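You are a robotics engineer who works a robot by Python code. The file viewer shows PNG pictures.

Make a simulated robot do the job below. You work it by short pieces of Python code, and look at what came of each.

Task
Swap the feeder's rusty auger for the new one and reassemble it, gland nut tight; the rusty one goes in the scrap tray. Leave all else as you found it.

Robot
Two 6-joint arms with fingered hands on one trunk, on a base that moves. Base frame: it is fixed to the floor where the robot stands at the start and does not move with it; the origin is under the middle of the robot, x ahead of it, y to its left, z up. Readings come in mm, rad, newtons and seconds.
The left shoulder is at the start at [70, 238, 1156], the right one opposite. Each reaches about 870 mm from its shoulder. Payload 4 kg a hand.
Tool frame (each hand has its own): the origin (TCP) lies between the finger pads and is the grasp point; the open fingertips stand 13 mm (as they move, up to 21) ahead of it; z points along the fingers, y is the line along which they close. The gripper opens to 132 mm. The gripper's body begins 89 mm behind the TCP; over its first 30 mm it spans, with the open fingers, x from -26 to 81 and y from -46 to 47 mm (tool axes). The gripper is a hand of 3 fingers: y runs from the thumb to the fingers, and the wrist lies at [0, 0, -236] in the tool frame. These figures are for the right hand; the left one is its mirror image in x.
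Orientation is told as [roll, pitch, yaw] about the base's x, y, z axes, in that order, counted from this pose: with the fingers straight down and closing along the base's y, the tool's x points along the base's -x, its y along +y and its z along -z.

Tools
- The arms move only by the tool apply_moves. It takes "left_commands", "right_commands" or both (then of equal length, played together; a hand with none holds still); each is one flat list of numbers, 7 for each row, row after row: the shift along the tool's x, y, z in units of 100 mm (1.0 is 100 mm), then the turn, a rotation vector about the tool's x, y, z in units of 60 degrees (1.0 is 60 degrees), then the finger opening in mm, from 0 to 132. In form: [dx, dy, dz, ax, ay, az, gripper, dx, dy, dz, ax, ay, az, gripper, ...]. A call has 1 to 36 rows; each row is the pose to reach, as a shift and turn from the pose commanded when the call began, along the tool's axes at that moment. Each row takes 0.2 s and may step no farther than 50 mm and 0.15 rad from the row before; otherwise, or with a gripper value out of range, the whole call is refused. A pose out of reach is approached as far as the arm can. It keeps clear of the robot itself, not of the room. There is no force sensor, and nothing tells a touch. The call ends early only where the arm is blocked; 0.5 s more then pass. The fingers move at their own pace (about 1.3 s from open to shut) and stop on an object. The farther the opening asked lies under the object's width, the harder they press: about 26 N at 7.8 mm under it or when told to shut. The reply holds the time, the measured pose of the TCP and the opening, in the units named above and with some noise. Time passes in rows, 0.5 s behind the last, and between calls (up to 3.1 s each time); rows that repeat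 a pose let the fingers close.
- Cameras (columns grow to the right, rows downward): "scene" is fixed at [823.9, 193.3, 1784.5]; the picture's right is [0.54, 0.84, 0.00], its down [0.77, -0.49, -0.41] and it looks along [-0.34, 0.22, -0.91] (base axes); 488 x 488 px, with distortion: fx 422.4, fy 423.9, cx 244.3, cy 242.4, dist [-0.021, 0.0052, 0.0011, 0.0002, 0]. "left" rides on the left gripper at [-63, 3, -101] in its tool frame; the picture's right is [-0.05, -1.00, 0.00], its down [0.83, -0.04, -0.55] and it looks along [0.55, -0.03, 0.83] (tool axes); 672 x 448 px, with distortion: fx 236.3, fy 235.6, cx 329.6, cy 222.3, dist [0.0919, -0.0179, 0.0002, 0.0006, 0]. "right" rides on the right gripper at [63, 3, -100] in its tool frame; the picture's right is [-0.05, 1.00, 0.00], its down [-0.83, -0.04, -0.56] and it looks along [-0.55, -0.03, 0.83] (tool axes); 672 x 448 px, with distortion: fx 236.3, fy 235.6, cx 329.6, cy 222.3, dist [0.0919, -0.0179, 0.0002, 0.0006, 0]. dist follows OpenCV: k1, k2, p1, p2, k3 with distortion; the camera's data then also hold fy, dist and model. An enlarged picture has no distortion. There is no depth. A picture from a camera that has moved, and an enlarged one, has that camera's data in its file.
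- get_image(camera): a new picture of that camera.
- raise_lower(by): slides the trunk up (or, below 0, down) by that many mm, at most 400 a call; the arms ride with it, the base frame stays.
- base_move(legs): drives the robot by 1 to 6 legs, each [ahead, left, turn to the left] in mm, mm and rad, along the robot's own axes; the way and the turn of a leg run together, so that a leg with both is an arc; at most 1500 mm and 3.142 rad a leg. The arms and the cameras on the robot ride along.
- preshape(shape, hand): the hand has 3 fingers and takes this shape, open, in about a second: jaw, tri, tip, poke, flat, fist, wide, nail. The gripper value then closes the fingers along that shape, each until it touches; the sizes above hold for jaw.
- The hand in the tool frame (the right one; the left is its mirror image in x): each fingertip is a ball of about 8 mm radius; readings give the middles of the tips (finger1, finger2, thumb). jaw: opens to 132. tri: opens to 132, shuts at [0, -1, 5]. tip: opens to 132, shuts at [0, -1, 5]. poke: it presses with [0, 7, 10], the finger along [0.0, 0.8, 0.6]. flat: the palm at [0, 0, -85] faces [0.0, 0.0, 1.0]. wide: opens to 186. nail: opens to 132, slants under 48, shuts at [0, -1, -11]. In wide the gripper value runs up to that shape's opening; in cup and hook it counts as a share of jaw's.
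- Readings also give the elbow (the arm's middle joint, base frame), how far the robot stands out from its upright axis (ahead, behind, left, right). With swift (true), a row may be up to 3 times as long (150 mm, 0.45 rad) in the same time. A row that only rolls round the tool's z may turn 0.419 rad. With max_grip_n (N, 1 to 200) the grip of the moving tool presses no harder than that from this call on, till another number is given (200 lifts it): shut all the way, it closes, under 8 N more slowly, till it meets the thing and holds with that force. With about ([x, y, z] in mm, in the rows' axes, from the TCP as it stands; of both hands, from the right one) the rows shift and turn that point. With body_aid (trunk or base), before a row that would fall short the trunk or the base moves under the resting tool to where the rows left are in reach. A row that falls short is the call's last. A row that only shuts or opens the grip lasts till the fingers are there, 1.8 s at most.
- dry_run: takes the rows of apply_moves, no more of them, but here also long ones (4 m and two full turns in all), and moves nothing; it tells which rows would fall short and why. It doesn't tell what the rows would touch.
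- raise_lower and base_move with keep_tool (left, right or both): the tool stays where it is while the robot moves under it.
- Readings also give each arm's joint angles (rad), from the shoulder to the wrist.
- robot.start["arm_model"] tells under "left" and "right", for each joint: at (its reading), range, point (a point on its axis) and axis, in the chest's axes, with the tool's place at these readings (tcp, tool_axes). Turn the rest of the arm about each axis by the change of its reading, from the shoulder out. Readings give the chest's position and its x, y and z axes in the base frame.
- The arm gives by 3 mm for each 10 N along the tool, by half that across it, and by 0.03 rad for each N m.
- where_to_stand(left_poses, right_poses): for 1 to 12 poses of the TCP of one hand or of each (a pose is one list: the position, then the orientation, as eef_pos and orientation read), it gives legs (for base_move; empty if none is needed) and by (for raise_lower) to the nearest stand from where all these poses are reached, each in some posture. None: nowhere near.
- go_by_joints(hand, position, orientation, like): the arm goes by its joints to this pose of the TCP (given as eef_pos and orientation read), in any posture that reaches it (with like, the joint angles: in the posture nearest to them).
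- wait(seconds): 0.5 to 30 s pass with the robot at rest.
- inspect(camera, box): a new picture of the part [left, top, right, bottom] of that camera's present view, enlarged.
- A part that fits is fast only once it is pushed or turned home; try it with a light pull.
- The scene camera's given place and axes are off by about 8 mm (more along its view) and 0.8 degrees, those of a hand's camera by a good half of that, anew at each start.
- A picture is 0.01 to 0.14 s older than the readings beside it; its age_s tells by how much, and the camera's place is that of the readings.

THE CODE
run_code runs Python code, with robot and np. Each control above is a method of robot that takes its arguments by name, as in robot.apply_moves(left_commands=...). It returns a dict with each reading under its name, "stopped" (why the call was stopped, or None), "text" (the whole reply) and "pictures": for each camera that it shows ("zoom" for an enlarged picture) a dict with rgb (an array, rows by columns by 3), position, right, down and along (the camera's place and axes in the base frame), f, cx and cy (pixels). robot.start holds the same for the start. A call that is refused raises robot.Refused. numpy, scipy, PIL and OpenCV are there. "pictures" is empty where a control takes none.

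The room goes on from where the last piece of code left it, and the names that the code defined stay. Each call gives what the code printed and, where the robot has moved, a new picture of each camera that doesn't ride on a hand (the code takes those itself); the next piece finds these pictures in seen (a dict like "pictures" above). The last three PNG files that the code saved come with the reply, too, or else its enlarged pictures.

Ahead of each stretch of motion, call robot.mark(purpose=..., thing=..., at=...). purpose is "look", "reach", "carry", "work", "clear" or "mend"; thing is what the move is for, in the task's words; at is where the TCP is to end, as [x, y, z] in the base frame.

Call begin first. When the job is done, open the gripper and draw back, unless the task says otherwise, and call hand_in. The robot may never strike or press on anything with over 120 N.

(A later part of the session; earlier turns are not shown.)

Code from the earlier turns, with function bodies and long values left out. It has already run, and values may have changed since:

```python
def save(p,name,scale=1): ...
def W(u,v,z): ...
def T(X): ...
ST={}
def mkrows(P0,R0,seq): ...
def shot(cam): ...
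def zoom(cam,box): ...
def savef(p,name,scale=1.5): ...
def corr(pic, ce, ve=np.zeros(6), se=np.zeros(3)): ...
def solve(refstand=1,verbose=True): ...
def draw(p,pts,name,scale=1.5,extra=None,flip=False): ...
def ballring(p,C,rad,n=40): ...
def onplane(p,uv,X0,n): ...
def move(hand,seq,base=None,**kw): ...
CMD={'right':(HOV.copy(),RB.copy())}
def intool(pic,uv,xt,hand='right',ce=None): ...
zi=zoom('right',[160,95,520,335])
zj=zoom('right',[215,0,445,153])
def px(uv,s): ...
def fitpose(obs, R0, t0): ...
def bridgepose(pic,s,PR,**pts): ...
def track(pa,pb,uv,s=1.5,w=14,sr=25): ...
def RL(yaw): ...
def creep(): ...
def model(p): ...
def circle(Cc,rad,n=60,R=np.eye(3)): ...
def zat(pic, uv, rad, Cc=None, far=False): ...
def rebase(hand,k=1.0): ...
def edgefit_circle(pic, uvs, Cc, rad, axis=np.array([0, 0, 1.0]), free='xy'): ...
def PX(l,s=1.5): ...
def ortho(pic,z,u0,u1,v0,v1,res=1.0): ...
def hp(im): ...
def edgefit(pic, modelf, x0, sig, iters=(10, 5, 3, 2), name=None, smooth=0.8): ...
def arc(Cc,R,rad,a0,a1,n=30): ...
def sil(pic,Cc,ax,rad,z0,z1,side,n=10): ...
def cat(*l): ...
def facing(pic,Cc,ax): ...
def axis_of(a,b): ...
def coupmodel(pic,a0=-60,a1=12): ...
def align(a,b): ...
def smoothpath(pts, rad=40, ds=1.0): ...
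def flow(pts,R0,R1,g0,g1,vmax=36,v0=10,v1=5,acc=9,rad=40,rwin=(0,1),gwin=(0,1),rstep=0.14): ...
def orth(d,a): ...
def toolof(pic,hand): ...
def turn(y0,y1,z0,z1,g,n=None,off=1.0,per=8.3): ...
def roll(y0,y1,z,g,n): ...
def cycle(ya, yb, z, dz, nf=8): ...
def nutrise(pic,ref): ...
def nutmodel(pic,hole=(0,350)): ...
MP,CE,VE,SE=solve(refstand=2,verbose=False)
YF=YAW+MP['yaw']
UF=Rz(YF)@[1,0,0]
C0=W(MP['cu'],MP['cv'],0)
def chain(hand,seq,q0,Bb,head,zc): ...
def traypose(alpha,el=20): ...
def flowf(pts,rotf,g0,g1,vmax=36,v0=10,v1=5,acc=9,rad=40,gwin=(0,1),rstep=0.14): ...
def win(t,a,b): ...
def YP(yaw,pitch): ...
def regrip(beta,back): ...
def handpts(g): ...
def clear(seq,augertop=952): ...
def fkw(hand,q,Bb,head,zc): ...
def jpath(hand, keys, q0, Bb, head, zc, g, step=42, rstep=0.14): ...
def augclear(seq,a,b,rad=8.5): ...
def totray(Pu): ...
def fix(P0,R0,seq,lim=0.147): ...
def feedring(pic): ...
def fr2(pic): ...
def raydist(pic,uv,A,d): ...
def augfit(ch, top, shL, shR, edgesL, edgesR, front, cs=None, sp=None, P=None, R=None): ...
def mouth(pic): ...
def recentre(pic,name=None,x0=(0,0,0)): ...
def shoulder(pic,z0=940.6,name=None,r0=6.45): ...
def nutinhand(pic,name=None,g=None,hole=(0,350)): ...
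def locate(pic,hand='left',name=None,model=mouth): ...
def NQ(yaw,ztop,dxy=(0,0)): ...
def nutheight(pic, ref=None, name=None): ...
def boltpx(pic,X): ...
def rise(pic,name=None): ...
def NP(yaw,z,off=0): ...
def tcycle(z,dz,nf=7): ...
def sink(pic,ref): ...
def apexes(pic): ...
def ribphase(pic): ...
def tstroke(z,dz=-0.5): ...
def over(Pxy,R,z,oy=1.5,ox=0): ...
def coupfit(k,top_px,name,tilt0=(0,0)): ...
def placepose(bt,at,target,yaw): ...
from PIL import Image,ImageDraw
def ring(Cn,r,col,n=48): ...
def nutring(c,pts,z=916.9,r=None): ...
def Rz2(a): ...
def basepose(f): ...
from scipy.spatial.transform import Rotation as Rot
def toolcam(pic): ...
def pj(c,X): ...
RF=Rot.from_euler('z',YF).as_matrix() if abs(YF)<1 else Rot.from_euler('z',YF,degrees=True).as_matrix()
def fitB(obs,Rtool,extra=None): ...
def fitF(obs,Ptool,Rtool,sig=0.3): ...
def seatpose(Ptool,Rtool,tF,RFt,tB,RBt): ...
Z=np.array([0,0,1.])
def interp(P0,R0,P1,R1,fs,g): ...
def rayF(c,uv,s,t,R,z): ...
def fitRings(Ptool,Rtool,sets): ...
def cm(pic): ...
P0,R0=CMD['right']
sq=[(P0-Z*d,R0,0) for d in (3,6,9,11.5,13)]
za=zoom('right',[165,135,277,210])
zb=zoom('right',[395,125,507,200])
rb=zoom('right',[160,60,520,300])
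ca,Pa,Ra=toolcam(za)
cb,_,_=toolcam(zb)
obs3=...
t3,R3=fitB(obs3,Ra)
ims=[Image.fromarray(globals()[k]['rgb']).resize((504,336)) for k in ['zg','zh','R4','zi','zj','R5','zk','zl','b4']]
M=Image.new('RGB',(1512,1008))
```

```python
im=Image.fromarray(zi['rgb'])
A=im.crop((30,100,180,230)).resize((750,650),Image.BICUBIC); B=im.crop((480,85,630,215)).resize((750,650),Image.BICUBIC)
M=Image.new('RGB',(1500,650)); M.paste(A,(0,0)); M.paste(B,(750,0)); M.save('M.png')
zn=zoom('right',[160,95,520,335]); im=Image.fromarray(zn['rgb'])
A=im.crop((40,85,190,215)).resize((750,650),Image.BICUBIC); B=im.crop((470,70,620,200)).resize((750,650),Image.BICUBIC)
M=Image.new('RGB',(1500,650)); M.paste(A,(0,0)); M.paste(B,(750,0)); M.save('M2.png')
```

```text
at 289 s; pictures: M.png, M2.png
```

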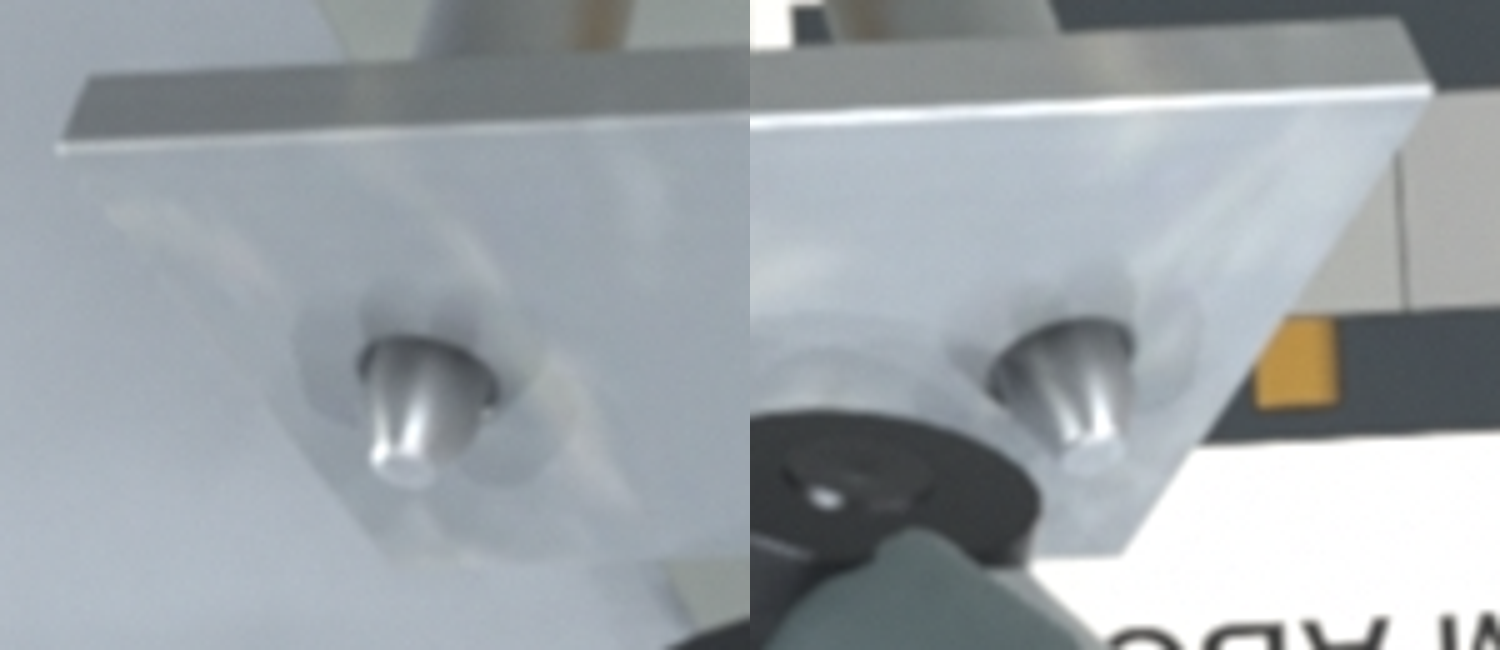

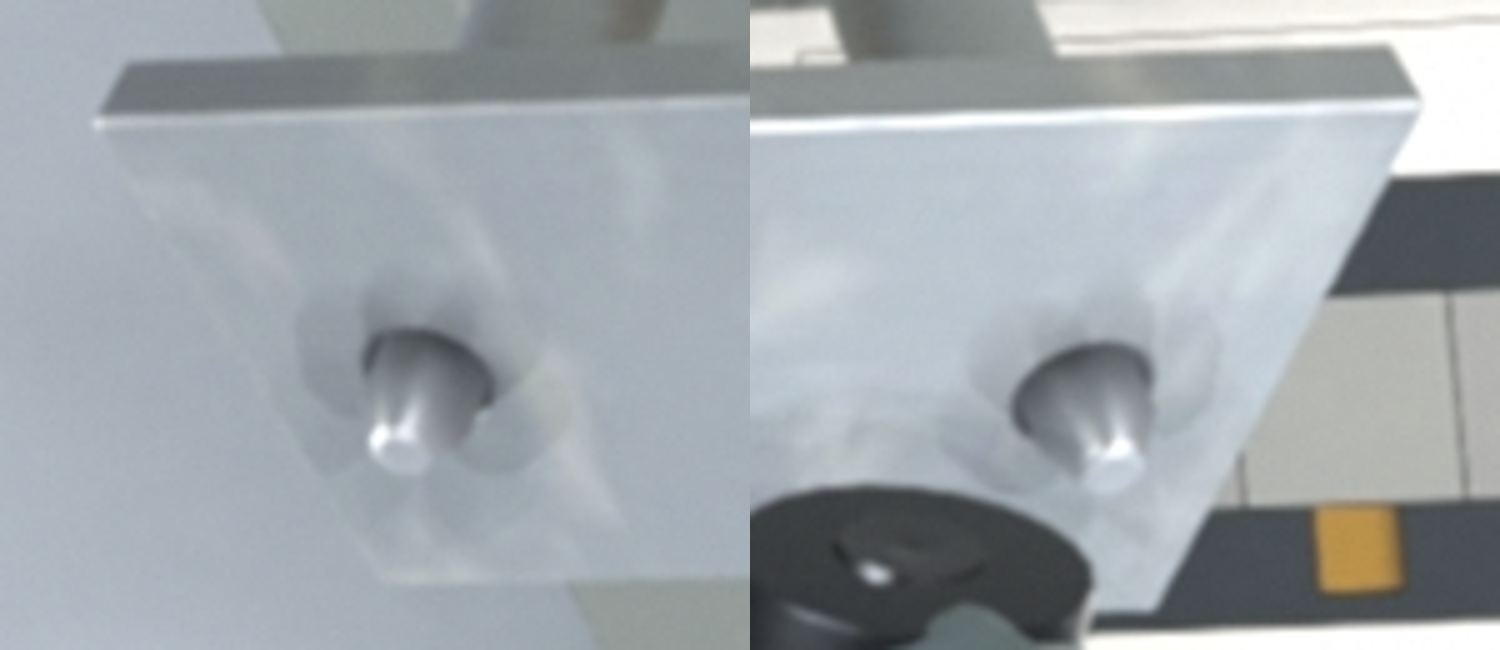

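```python
def meas(pic,oa,ob,A,B):
    c,P,R=toolcam(pic)
    fa=lambda p:((p[0]+.5)/5-.5+oa[0],(p[1]+.5)/5-.5+oa[1]); fb=lambda p:((p[0]-750+.5)/5-.5+ob[0],(p[1]+.5)/5-.5+ob[1])
    obs=[(c,n,fa(p),1) for n,p in A.items() if n!='tip']+[(c,n,fb(p),1) for n,p in B.items() if n!='tip']
    t,Rr=fitB(obs,R)
    print('world',T(P+R@t),np.degrees(Rot.from_matrix(RF.T@R@Rr).as_rotvec()))
    for uv,cx in ((fa(A['tip']),65.95),(fb(B['tip']),-65.95)):
        best=min(((np.hypot(*(rayF(c,uv,1,t,Rr,z)[:2]-[cx,0])),z) for z in np.arange(3,10,0.02)))
        print('  pin stands out',round(best[1],2),'miss',round(best[0],2))
meas(zi,(30,100),(480,85),dict(plFR=(56,150),plBR=(395,569),hR=(428,383),tip=(403,467)),dict(plFL=(1436,90),plBL=(1125,555),hL=(1061,367),tip=(1094,454)))
meas(zn,(40,85),(470,70),dict(plFR=(94,126),plBR=(386,584),hR=(429,376),tip=(401,453)),dict(plFL=(1423,103),plBL=(1157,611),hL=(1084,393),tip=(1113,472)))
```

```text
res [-0.03  0.26 -0.17  0.12  0.18 -0.39 -0.    0.14  0.08  0.26 -0.07 -0.4 ]
sd [0.05 0.17 0.08 0.23 0.2  0.1 ]
world [  8.43  20.09 980.68] [-0.05  0.31  0.53]
  pin stands out 6.9 miss 0.07
  pin stands out 7.06 miss 0.08
res [-0.04 -0.07 -0.    0.14  0.13 -0.02  0.28  0.02  0.06 -0.01 -0.45 -0.04]
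sd [0.05 0.17 0.09 0.25 0.22 0.1 ]
world [  8.42  18.38 981.05] [0.25 0.6  0.38]
  pin stands out 7.02 miss 0.08
  pin stands out 7.08 miss 0.11
at 289 s; pictures: none, as the robot has not moved
```

```python
P0,R0=CMD['right']
robot.mark(purpose='work',thing='motor bridge, light pull to try it',at=[float(v) for v in P0+Z*7])
sq=[(P0+Z*d,R0,0) for d in (4,7.5,9.5)]
r=move('right',sq)
za2=zoom('right',[165,135,277,210]); zb2=zoom('right',[395,125,507,200])
M=Image.new('RGB',(1344,896))
for i,p in enumerate((za,zb,za2,zb2)): M.paste(Image.fromarray(p['rgb']),((i%2)*672,(i//2)*448))
M.save('M.png')
```

```text
t 289.8 stopped None | right T [   8.08   19.12 1015.2 ] ori [ -1.32 -19.31  96.83] gap 34.7 q [0.024, 0.044, 0.0, 1.892, -0.063, -1.593, -1.316] zc 1478.9
   right joints allow a turn about the tool's z of [4.189, -1.571]
  err [-0.39  0.68 -2.15] [-0.05 -0.14  0.05] tips [[11.8, 23.5, 5.4], [-11.7, 24.2, 5.5], [-0.1, -26.2, 4.1]]
at 290 s; pictures: scene, M.png
```

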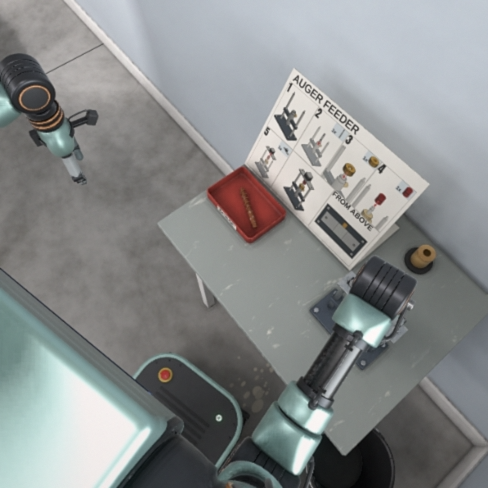

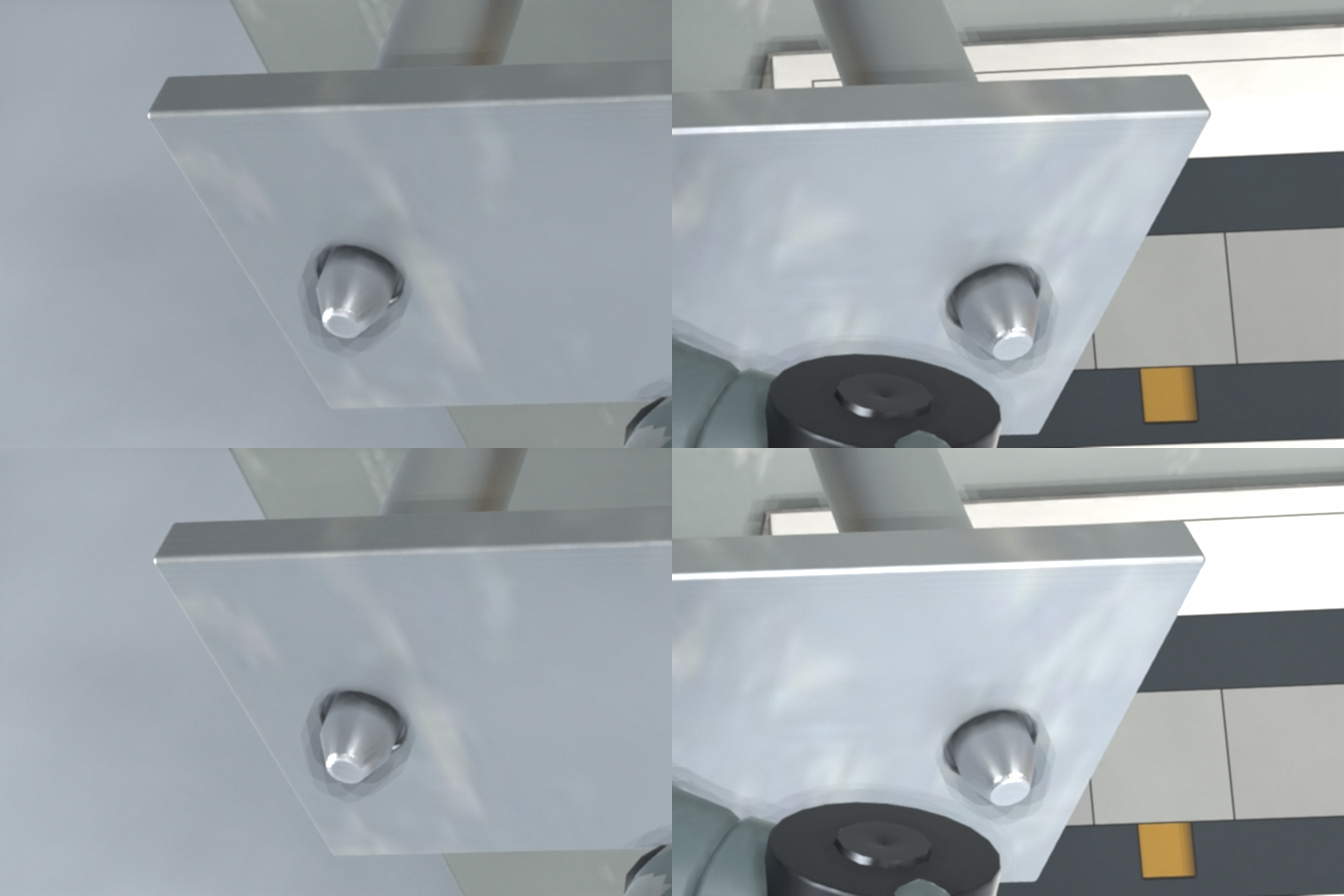

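```python
P0,R0=CMD['right']
Pn=P0-Z*2.5
Pe=W(8,-85,1085); Re=Rot.from_rotvec(UF*np.radians(16)).as_matrix()@R0
sq=[(Pn,R0,0),(Pn,R0,66)]+flow([Pn,Pn-R0[:,2]*52,Pe],R0,Re,66,70,vmax=30,v0=8,v1=8,rad=30,rwin=(0.2,1))
for P,R,g in sq: print(T(P).round(0),round(g))
rows=mkrows(P0,R0,sq)
d=robot.dry_run(right_commands=[float(v) for v in np.ravel(rows)]); print(d['text'][:300])
if d['text'].startswith('every row is in reach'):
    robot.mark(purpose='clear',thing='motor bridge',at=[float(v) for v in Pe])
    r=move('right',sq)
    rr=shot('right'); save(rr,'rr.png',1.5)
    rz=zoom('right',[225,50,435,190]); save(rz,'rz.png',1.5)
    s=shot('scene'); save(s,'s.png',2)
```

```text
[   8.   18. 1015.] 0
[   8.   18. 1015.] 66
[   8.   16. 1022.] 66
[   8.   11. 1036.] 66
[   8.    1. 1054.] 67
[   8.  -23. 1070.] 68
[   8.  -47. 1076.] 69
[   8.  -65. 1080.] 70
[   8.  -77. 1083.] 70
[   8.  -85. 1085.] 70
right hand would fall short: row 8, 9, 10 (row 8: the arm would meet the robot's body; short by 8.0 mm and 0.017 rad; no clear posture reaches the last pose from here; it does with the base 0.0 mm ahead and 100.0 to the left; it does with the tool turned by [-0.262, -0.035, 0.0] rad about the base a
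at 290 s; pictures: scene
```

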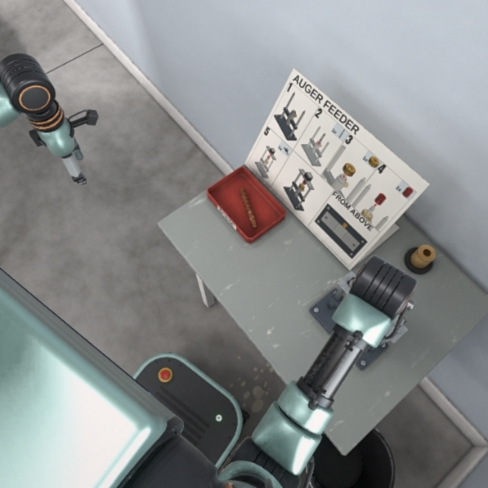

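```python
ok=False
for Pe,tl in ((W(8,-30,1130),12),(W(8,-20,1130),12),(W(8,-10,1125),12),(W(8,-10,1125),18),(W(8,-10,1110),10)):
    Re=Rot.from_rotvec(UF*np.radians(tl)).as_matrix()@R0
    sq=[(Pn,R0,0),(Pn,R0,66)]+flow([Pn,Pn-R0[:,2]*50,Pe],R0,Re,66,70,vmax=30,v0=8,v1=8,rad=30,rwin=(0.2,1))
    rows=mkrows(P0,R0,sq)
    d=robot.dry_run(right_commands=[float(v) for v in np.ravel(rows)]); print(T(Pe),tl,d['text'][:160])
    if d['text'].startswith('every row is in reach'): ok=True; break
if ok:
    robot.mark(purpose='clear',thing='motor bridge',at=[float(v) for v in Pe])
    r=move('right',sq)
    rr=shot('right'); save(rr,'rr.png',1.5)
    rz=zoom('right',[225,20,435,160]); save(rz,'rz.png',1.5)
    s=shot('scene'); save(s,'s.png',2)
```

```text
[   8.  -30. 1130.] 12 every row is in reach
right fingertips at the last pose, as now bent (base frame): [[759.0, 477.0, 1118.0], [756.0, 497.0, 1131.0], [808.0, 492.0, 1127.0]]
t 294.0 stopped None | right T [  10.55  -30.67 1129.7 ] ori [ -1.09 -31.57  96.94] gap 69.5 q [-0.124, -0.099, 0.0, 2.367, -0.23, -1.695, -1.442] zc 1480.1
   right joints allow a turn about the tool's z of [4.363, -1.571]
  err [ 2.61 -0.38 -0.3 ] [0.19 0.1  0.25] tips [[11.9, 43.1, 4.9], [-12.5, 43.4, 5.3], [0.4, -44.6, 4.3]]
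at 294 s; pictures: scene, rr.png, rz.png, s.png
```

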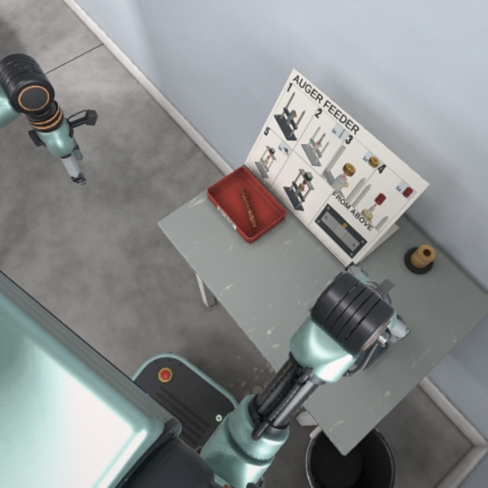

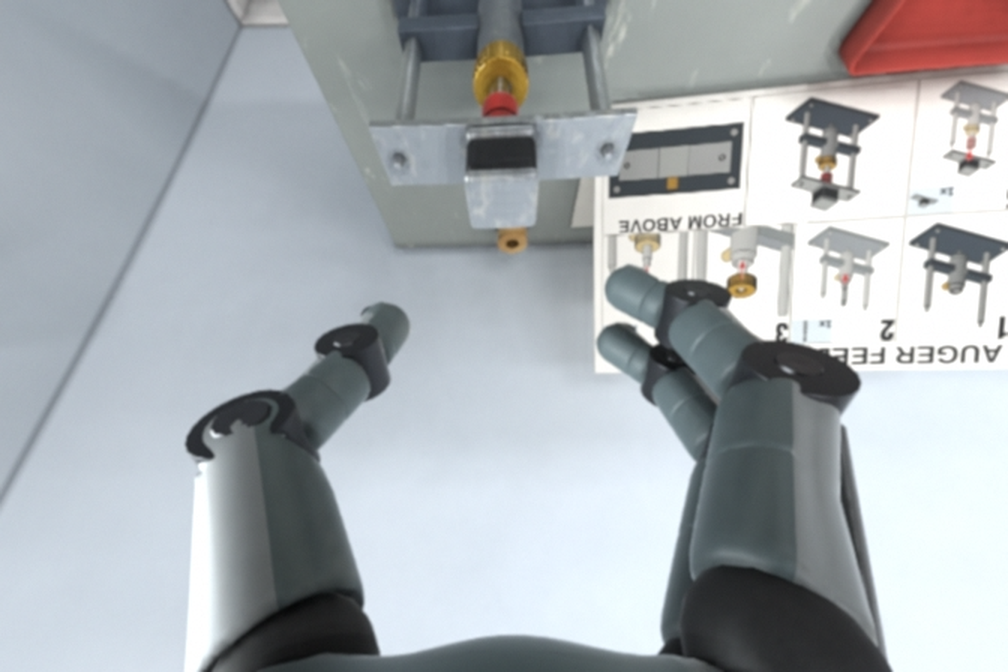

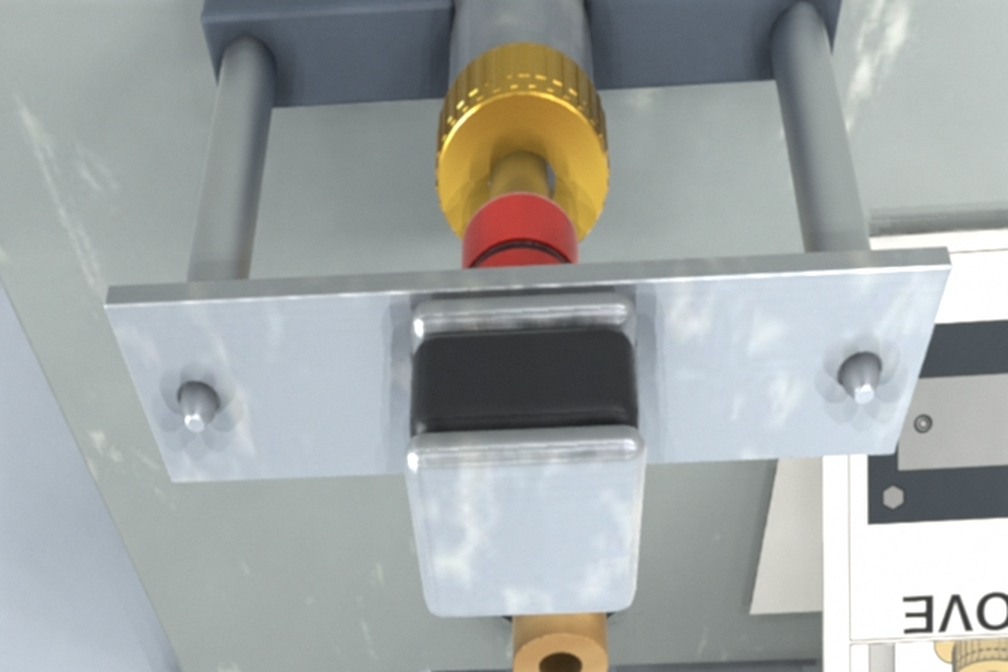

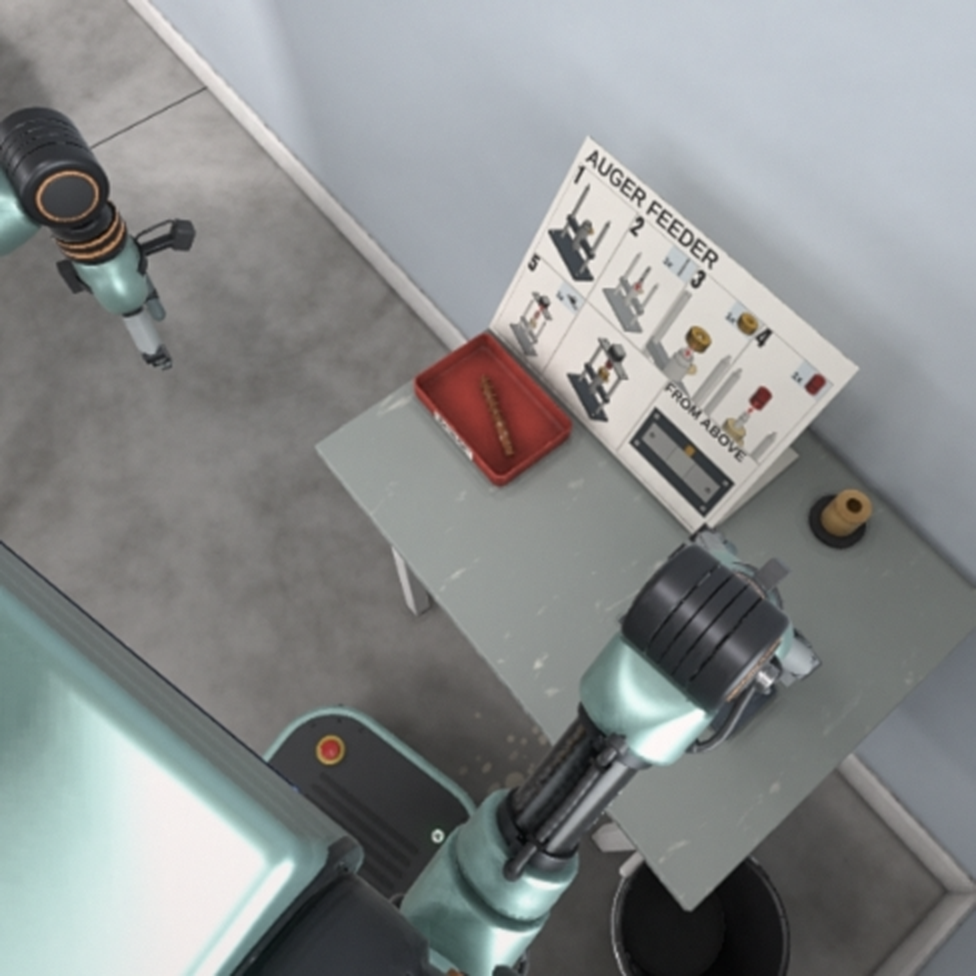

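```python
a=robot.start['pictures']['scene']['rgb']; b=s['rgb']
M=Image.new('RGB',(1400,900))
M.paste(Image.fromarray(a).crop((138,38,488,488)).resize((700,900),Image.LANCZOS),(0,0)); M.paste(Image.fromarray(b).crop((138,38,488,488)).resize((700,900),Image.LANCZOS),(700,0)); M.save('M.png')
# nut and coupling, then and now, with the axis drawn from the feeder's own position
rn=zoom('right',[285,20,385,87])
def overlay(pic,dx,name,scale,crop=None):
    c=corr(pic,CE['right']); im=Image.fromarray(pic['rgb']).resize((int(672*scale),int(448*scale)),Image.LANCZOS); d=ImageDraw.Draw(im)
    for z,r_,col in ((916.6,18.6,'cyan'),(899.7,18.8,'blue'),(940.4,12.44,'lime')):
        for t in np.radians(np.linspace(-170,-10,17))+YF:
            X=np.array([C0[0],C0[1],z])+dx+r_*np.array([np.cos(t),np.sin(t),0])
            q=(pj({k:np.array(v) for k,v in c.items() if k!='rgb'},X)+.5)*scale-.5; d.ellipse([q[0]-1.5,q[1]-1.5,q[0]+1.5,q[1]+1.5],fill=col)
    if crop: im=im.crop(crop)
    im.save(name)
crz,Pz,Rz_=toolcam(rz)
tz,Rzz=fitB([(crz,'plFR',(105,305),1.5),(crz,'plBR',(172,483),1.5),(crz,'plFL',(951,265),1.5),(crz,'plBL',(895,453),1.5),(crz,'hR',(198,397),1.5),(crz,'hL',(860,368),1.5)],Rz_)
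bw=Pz+Rz_@tz; print('bridge now',T(bw),np.degrees(Rot.from_matrix(RF.T@Rz_@Rzz).as_rotvec()))
overlay(rn,bw-np.array([C0[0],C0[1],980.8]),'now.png',1.5)
overlay(zj,W(8.43,20.09,980.68)-np.array([C0[0],C0[1],980.8]),'then.png',3,(700,550,1350,1344))
st=zoom('scene',[200,160,292,252]); save(st,'tray.png',1.5)
```

```text
res [-0.15 -0.05  0.07 -0.15  0.18 -0.2  -0.15  0.01  0.16  0.2  -0.13  0.19]
sd [0.07 0.18 0.27 0.46 0.39 0.07]
bridge now [  6.98  19.53 979.92] [0.89 0.18 0.18]
at 294 s; pictures: now.png, then.png, tray.png
```

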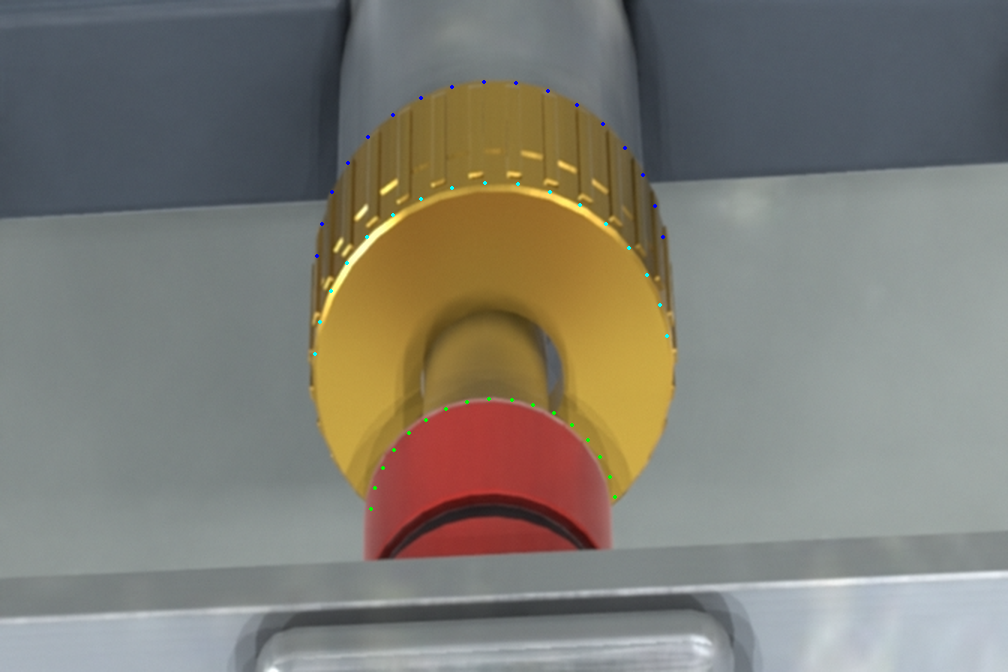

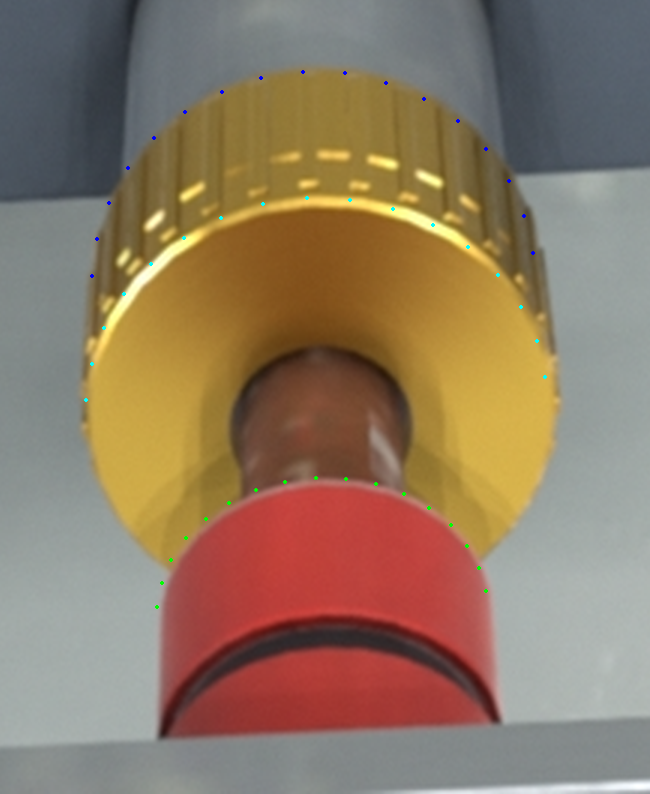

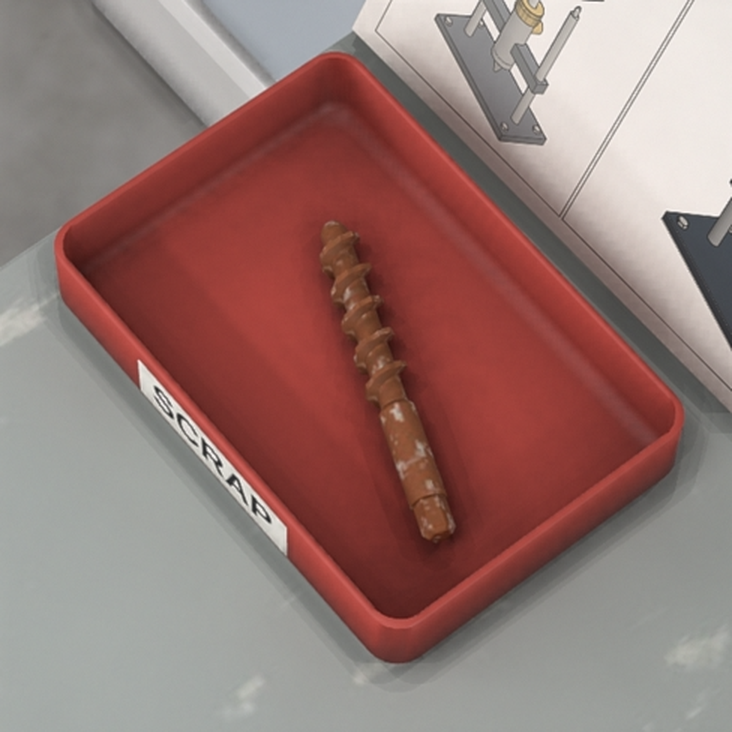

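View M.png

```text
The path M.png is not an absolute path, it should start with `/`. Maybe you meant /M.png?
```

```python
M=Image.new('RGB',(1400,900))
M.paste(Image.fromarray(a).crop((138,38,488,488)).resize((700,900),Image.LANCZOS),(0,0)); M.paste(Image.fromarray(b).crop((138,38,488,488)).resize((700,900),Image.LANCZOS),(700,0)); M.save('cmp.png')
print(ST['left_finger_gap'],ST['right_finger_gap'])
```

```text
43.6 69.5
at 294 s; pictures: cmp.png
```

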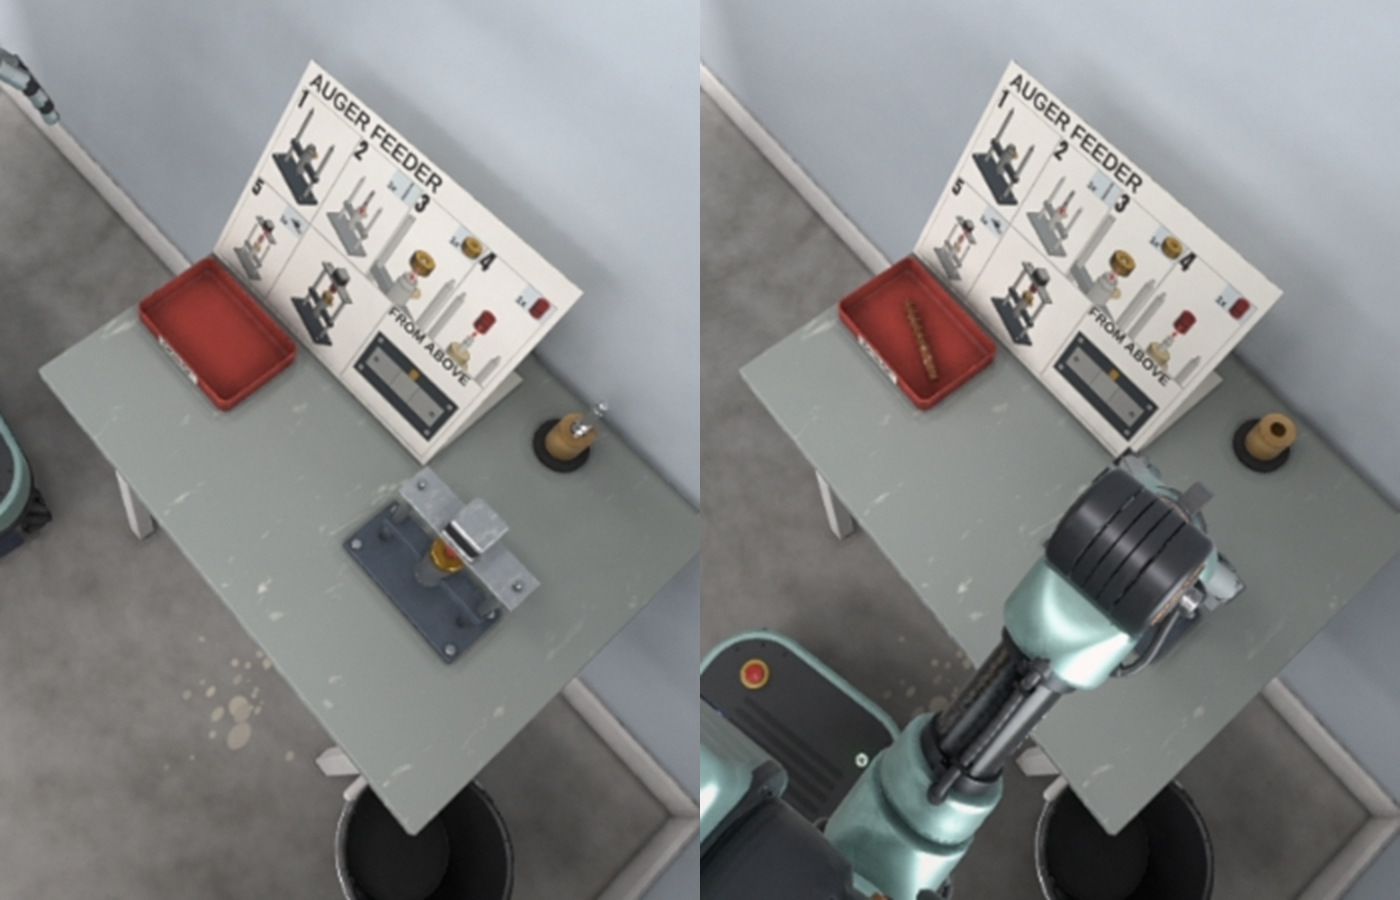

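Request:
hand_in()

```text
Handed in.
```

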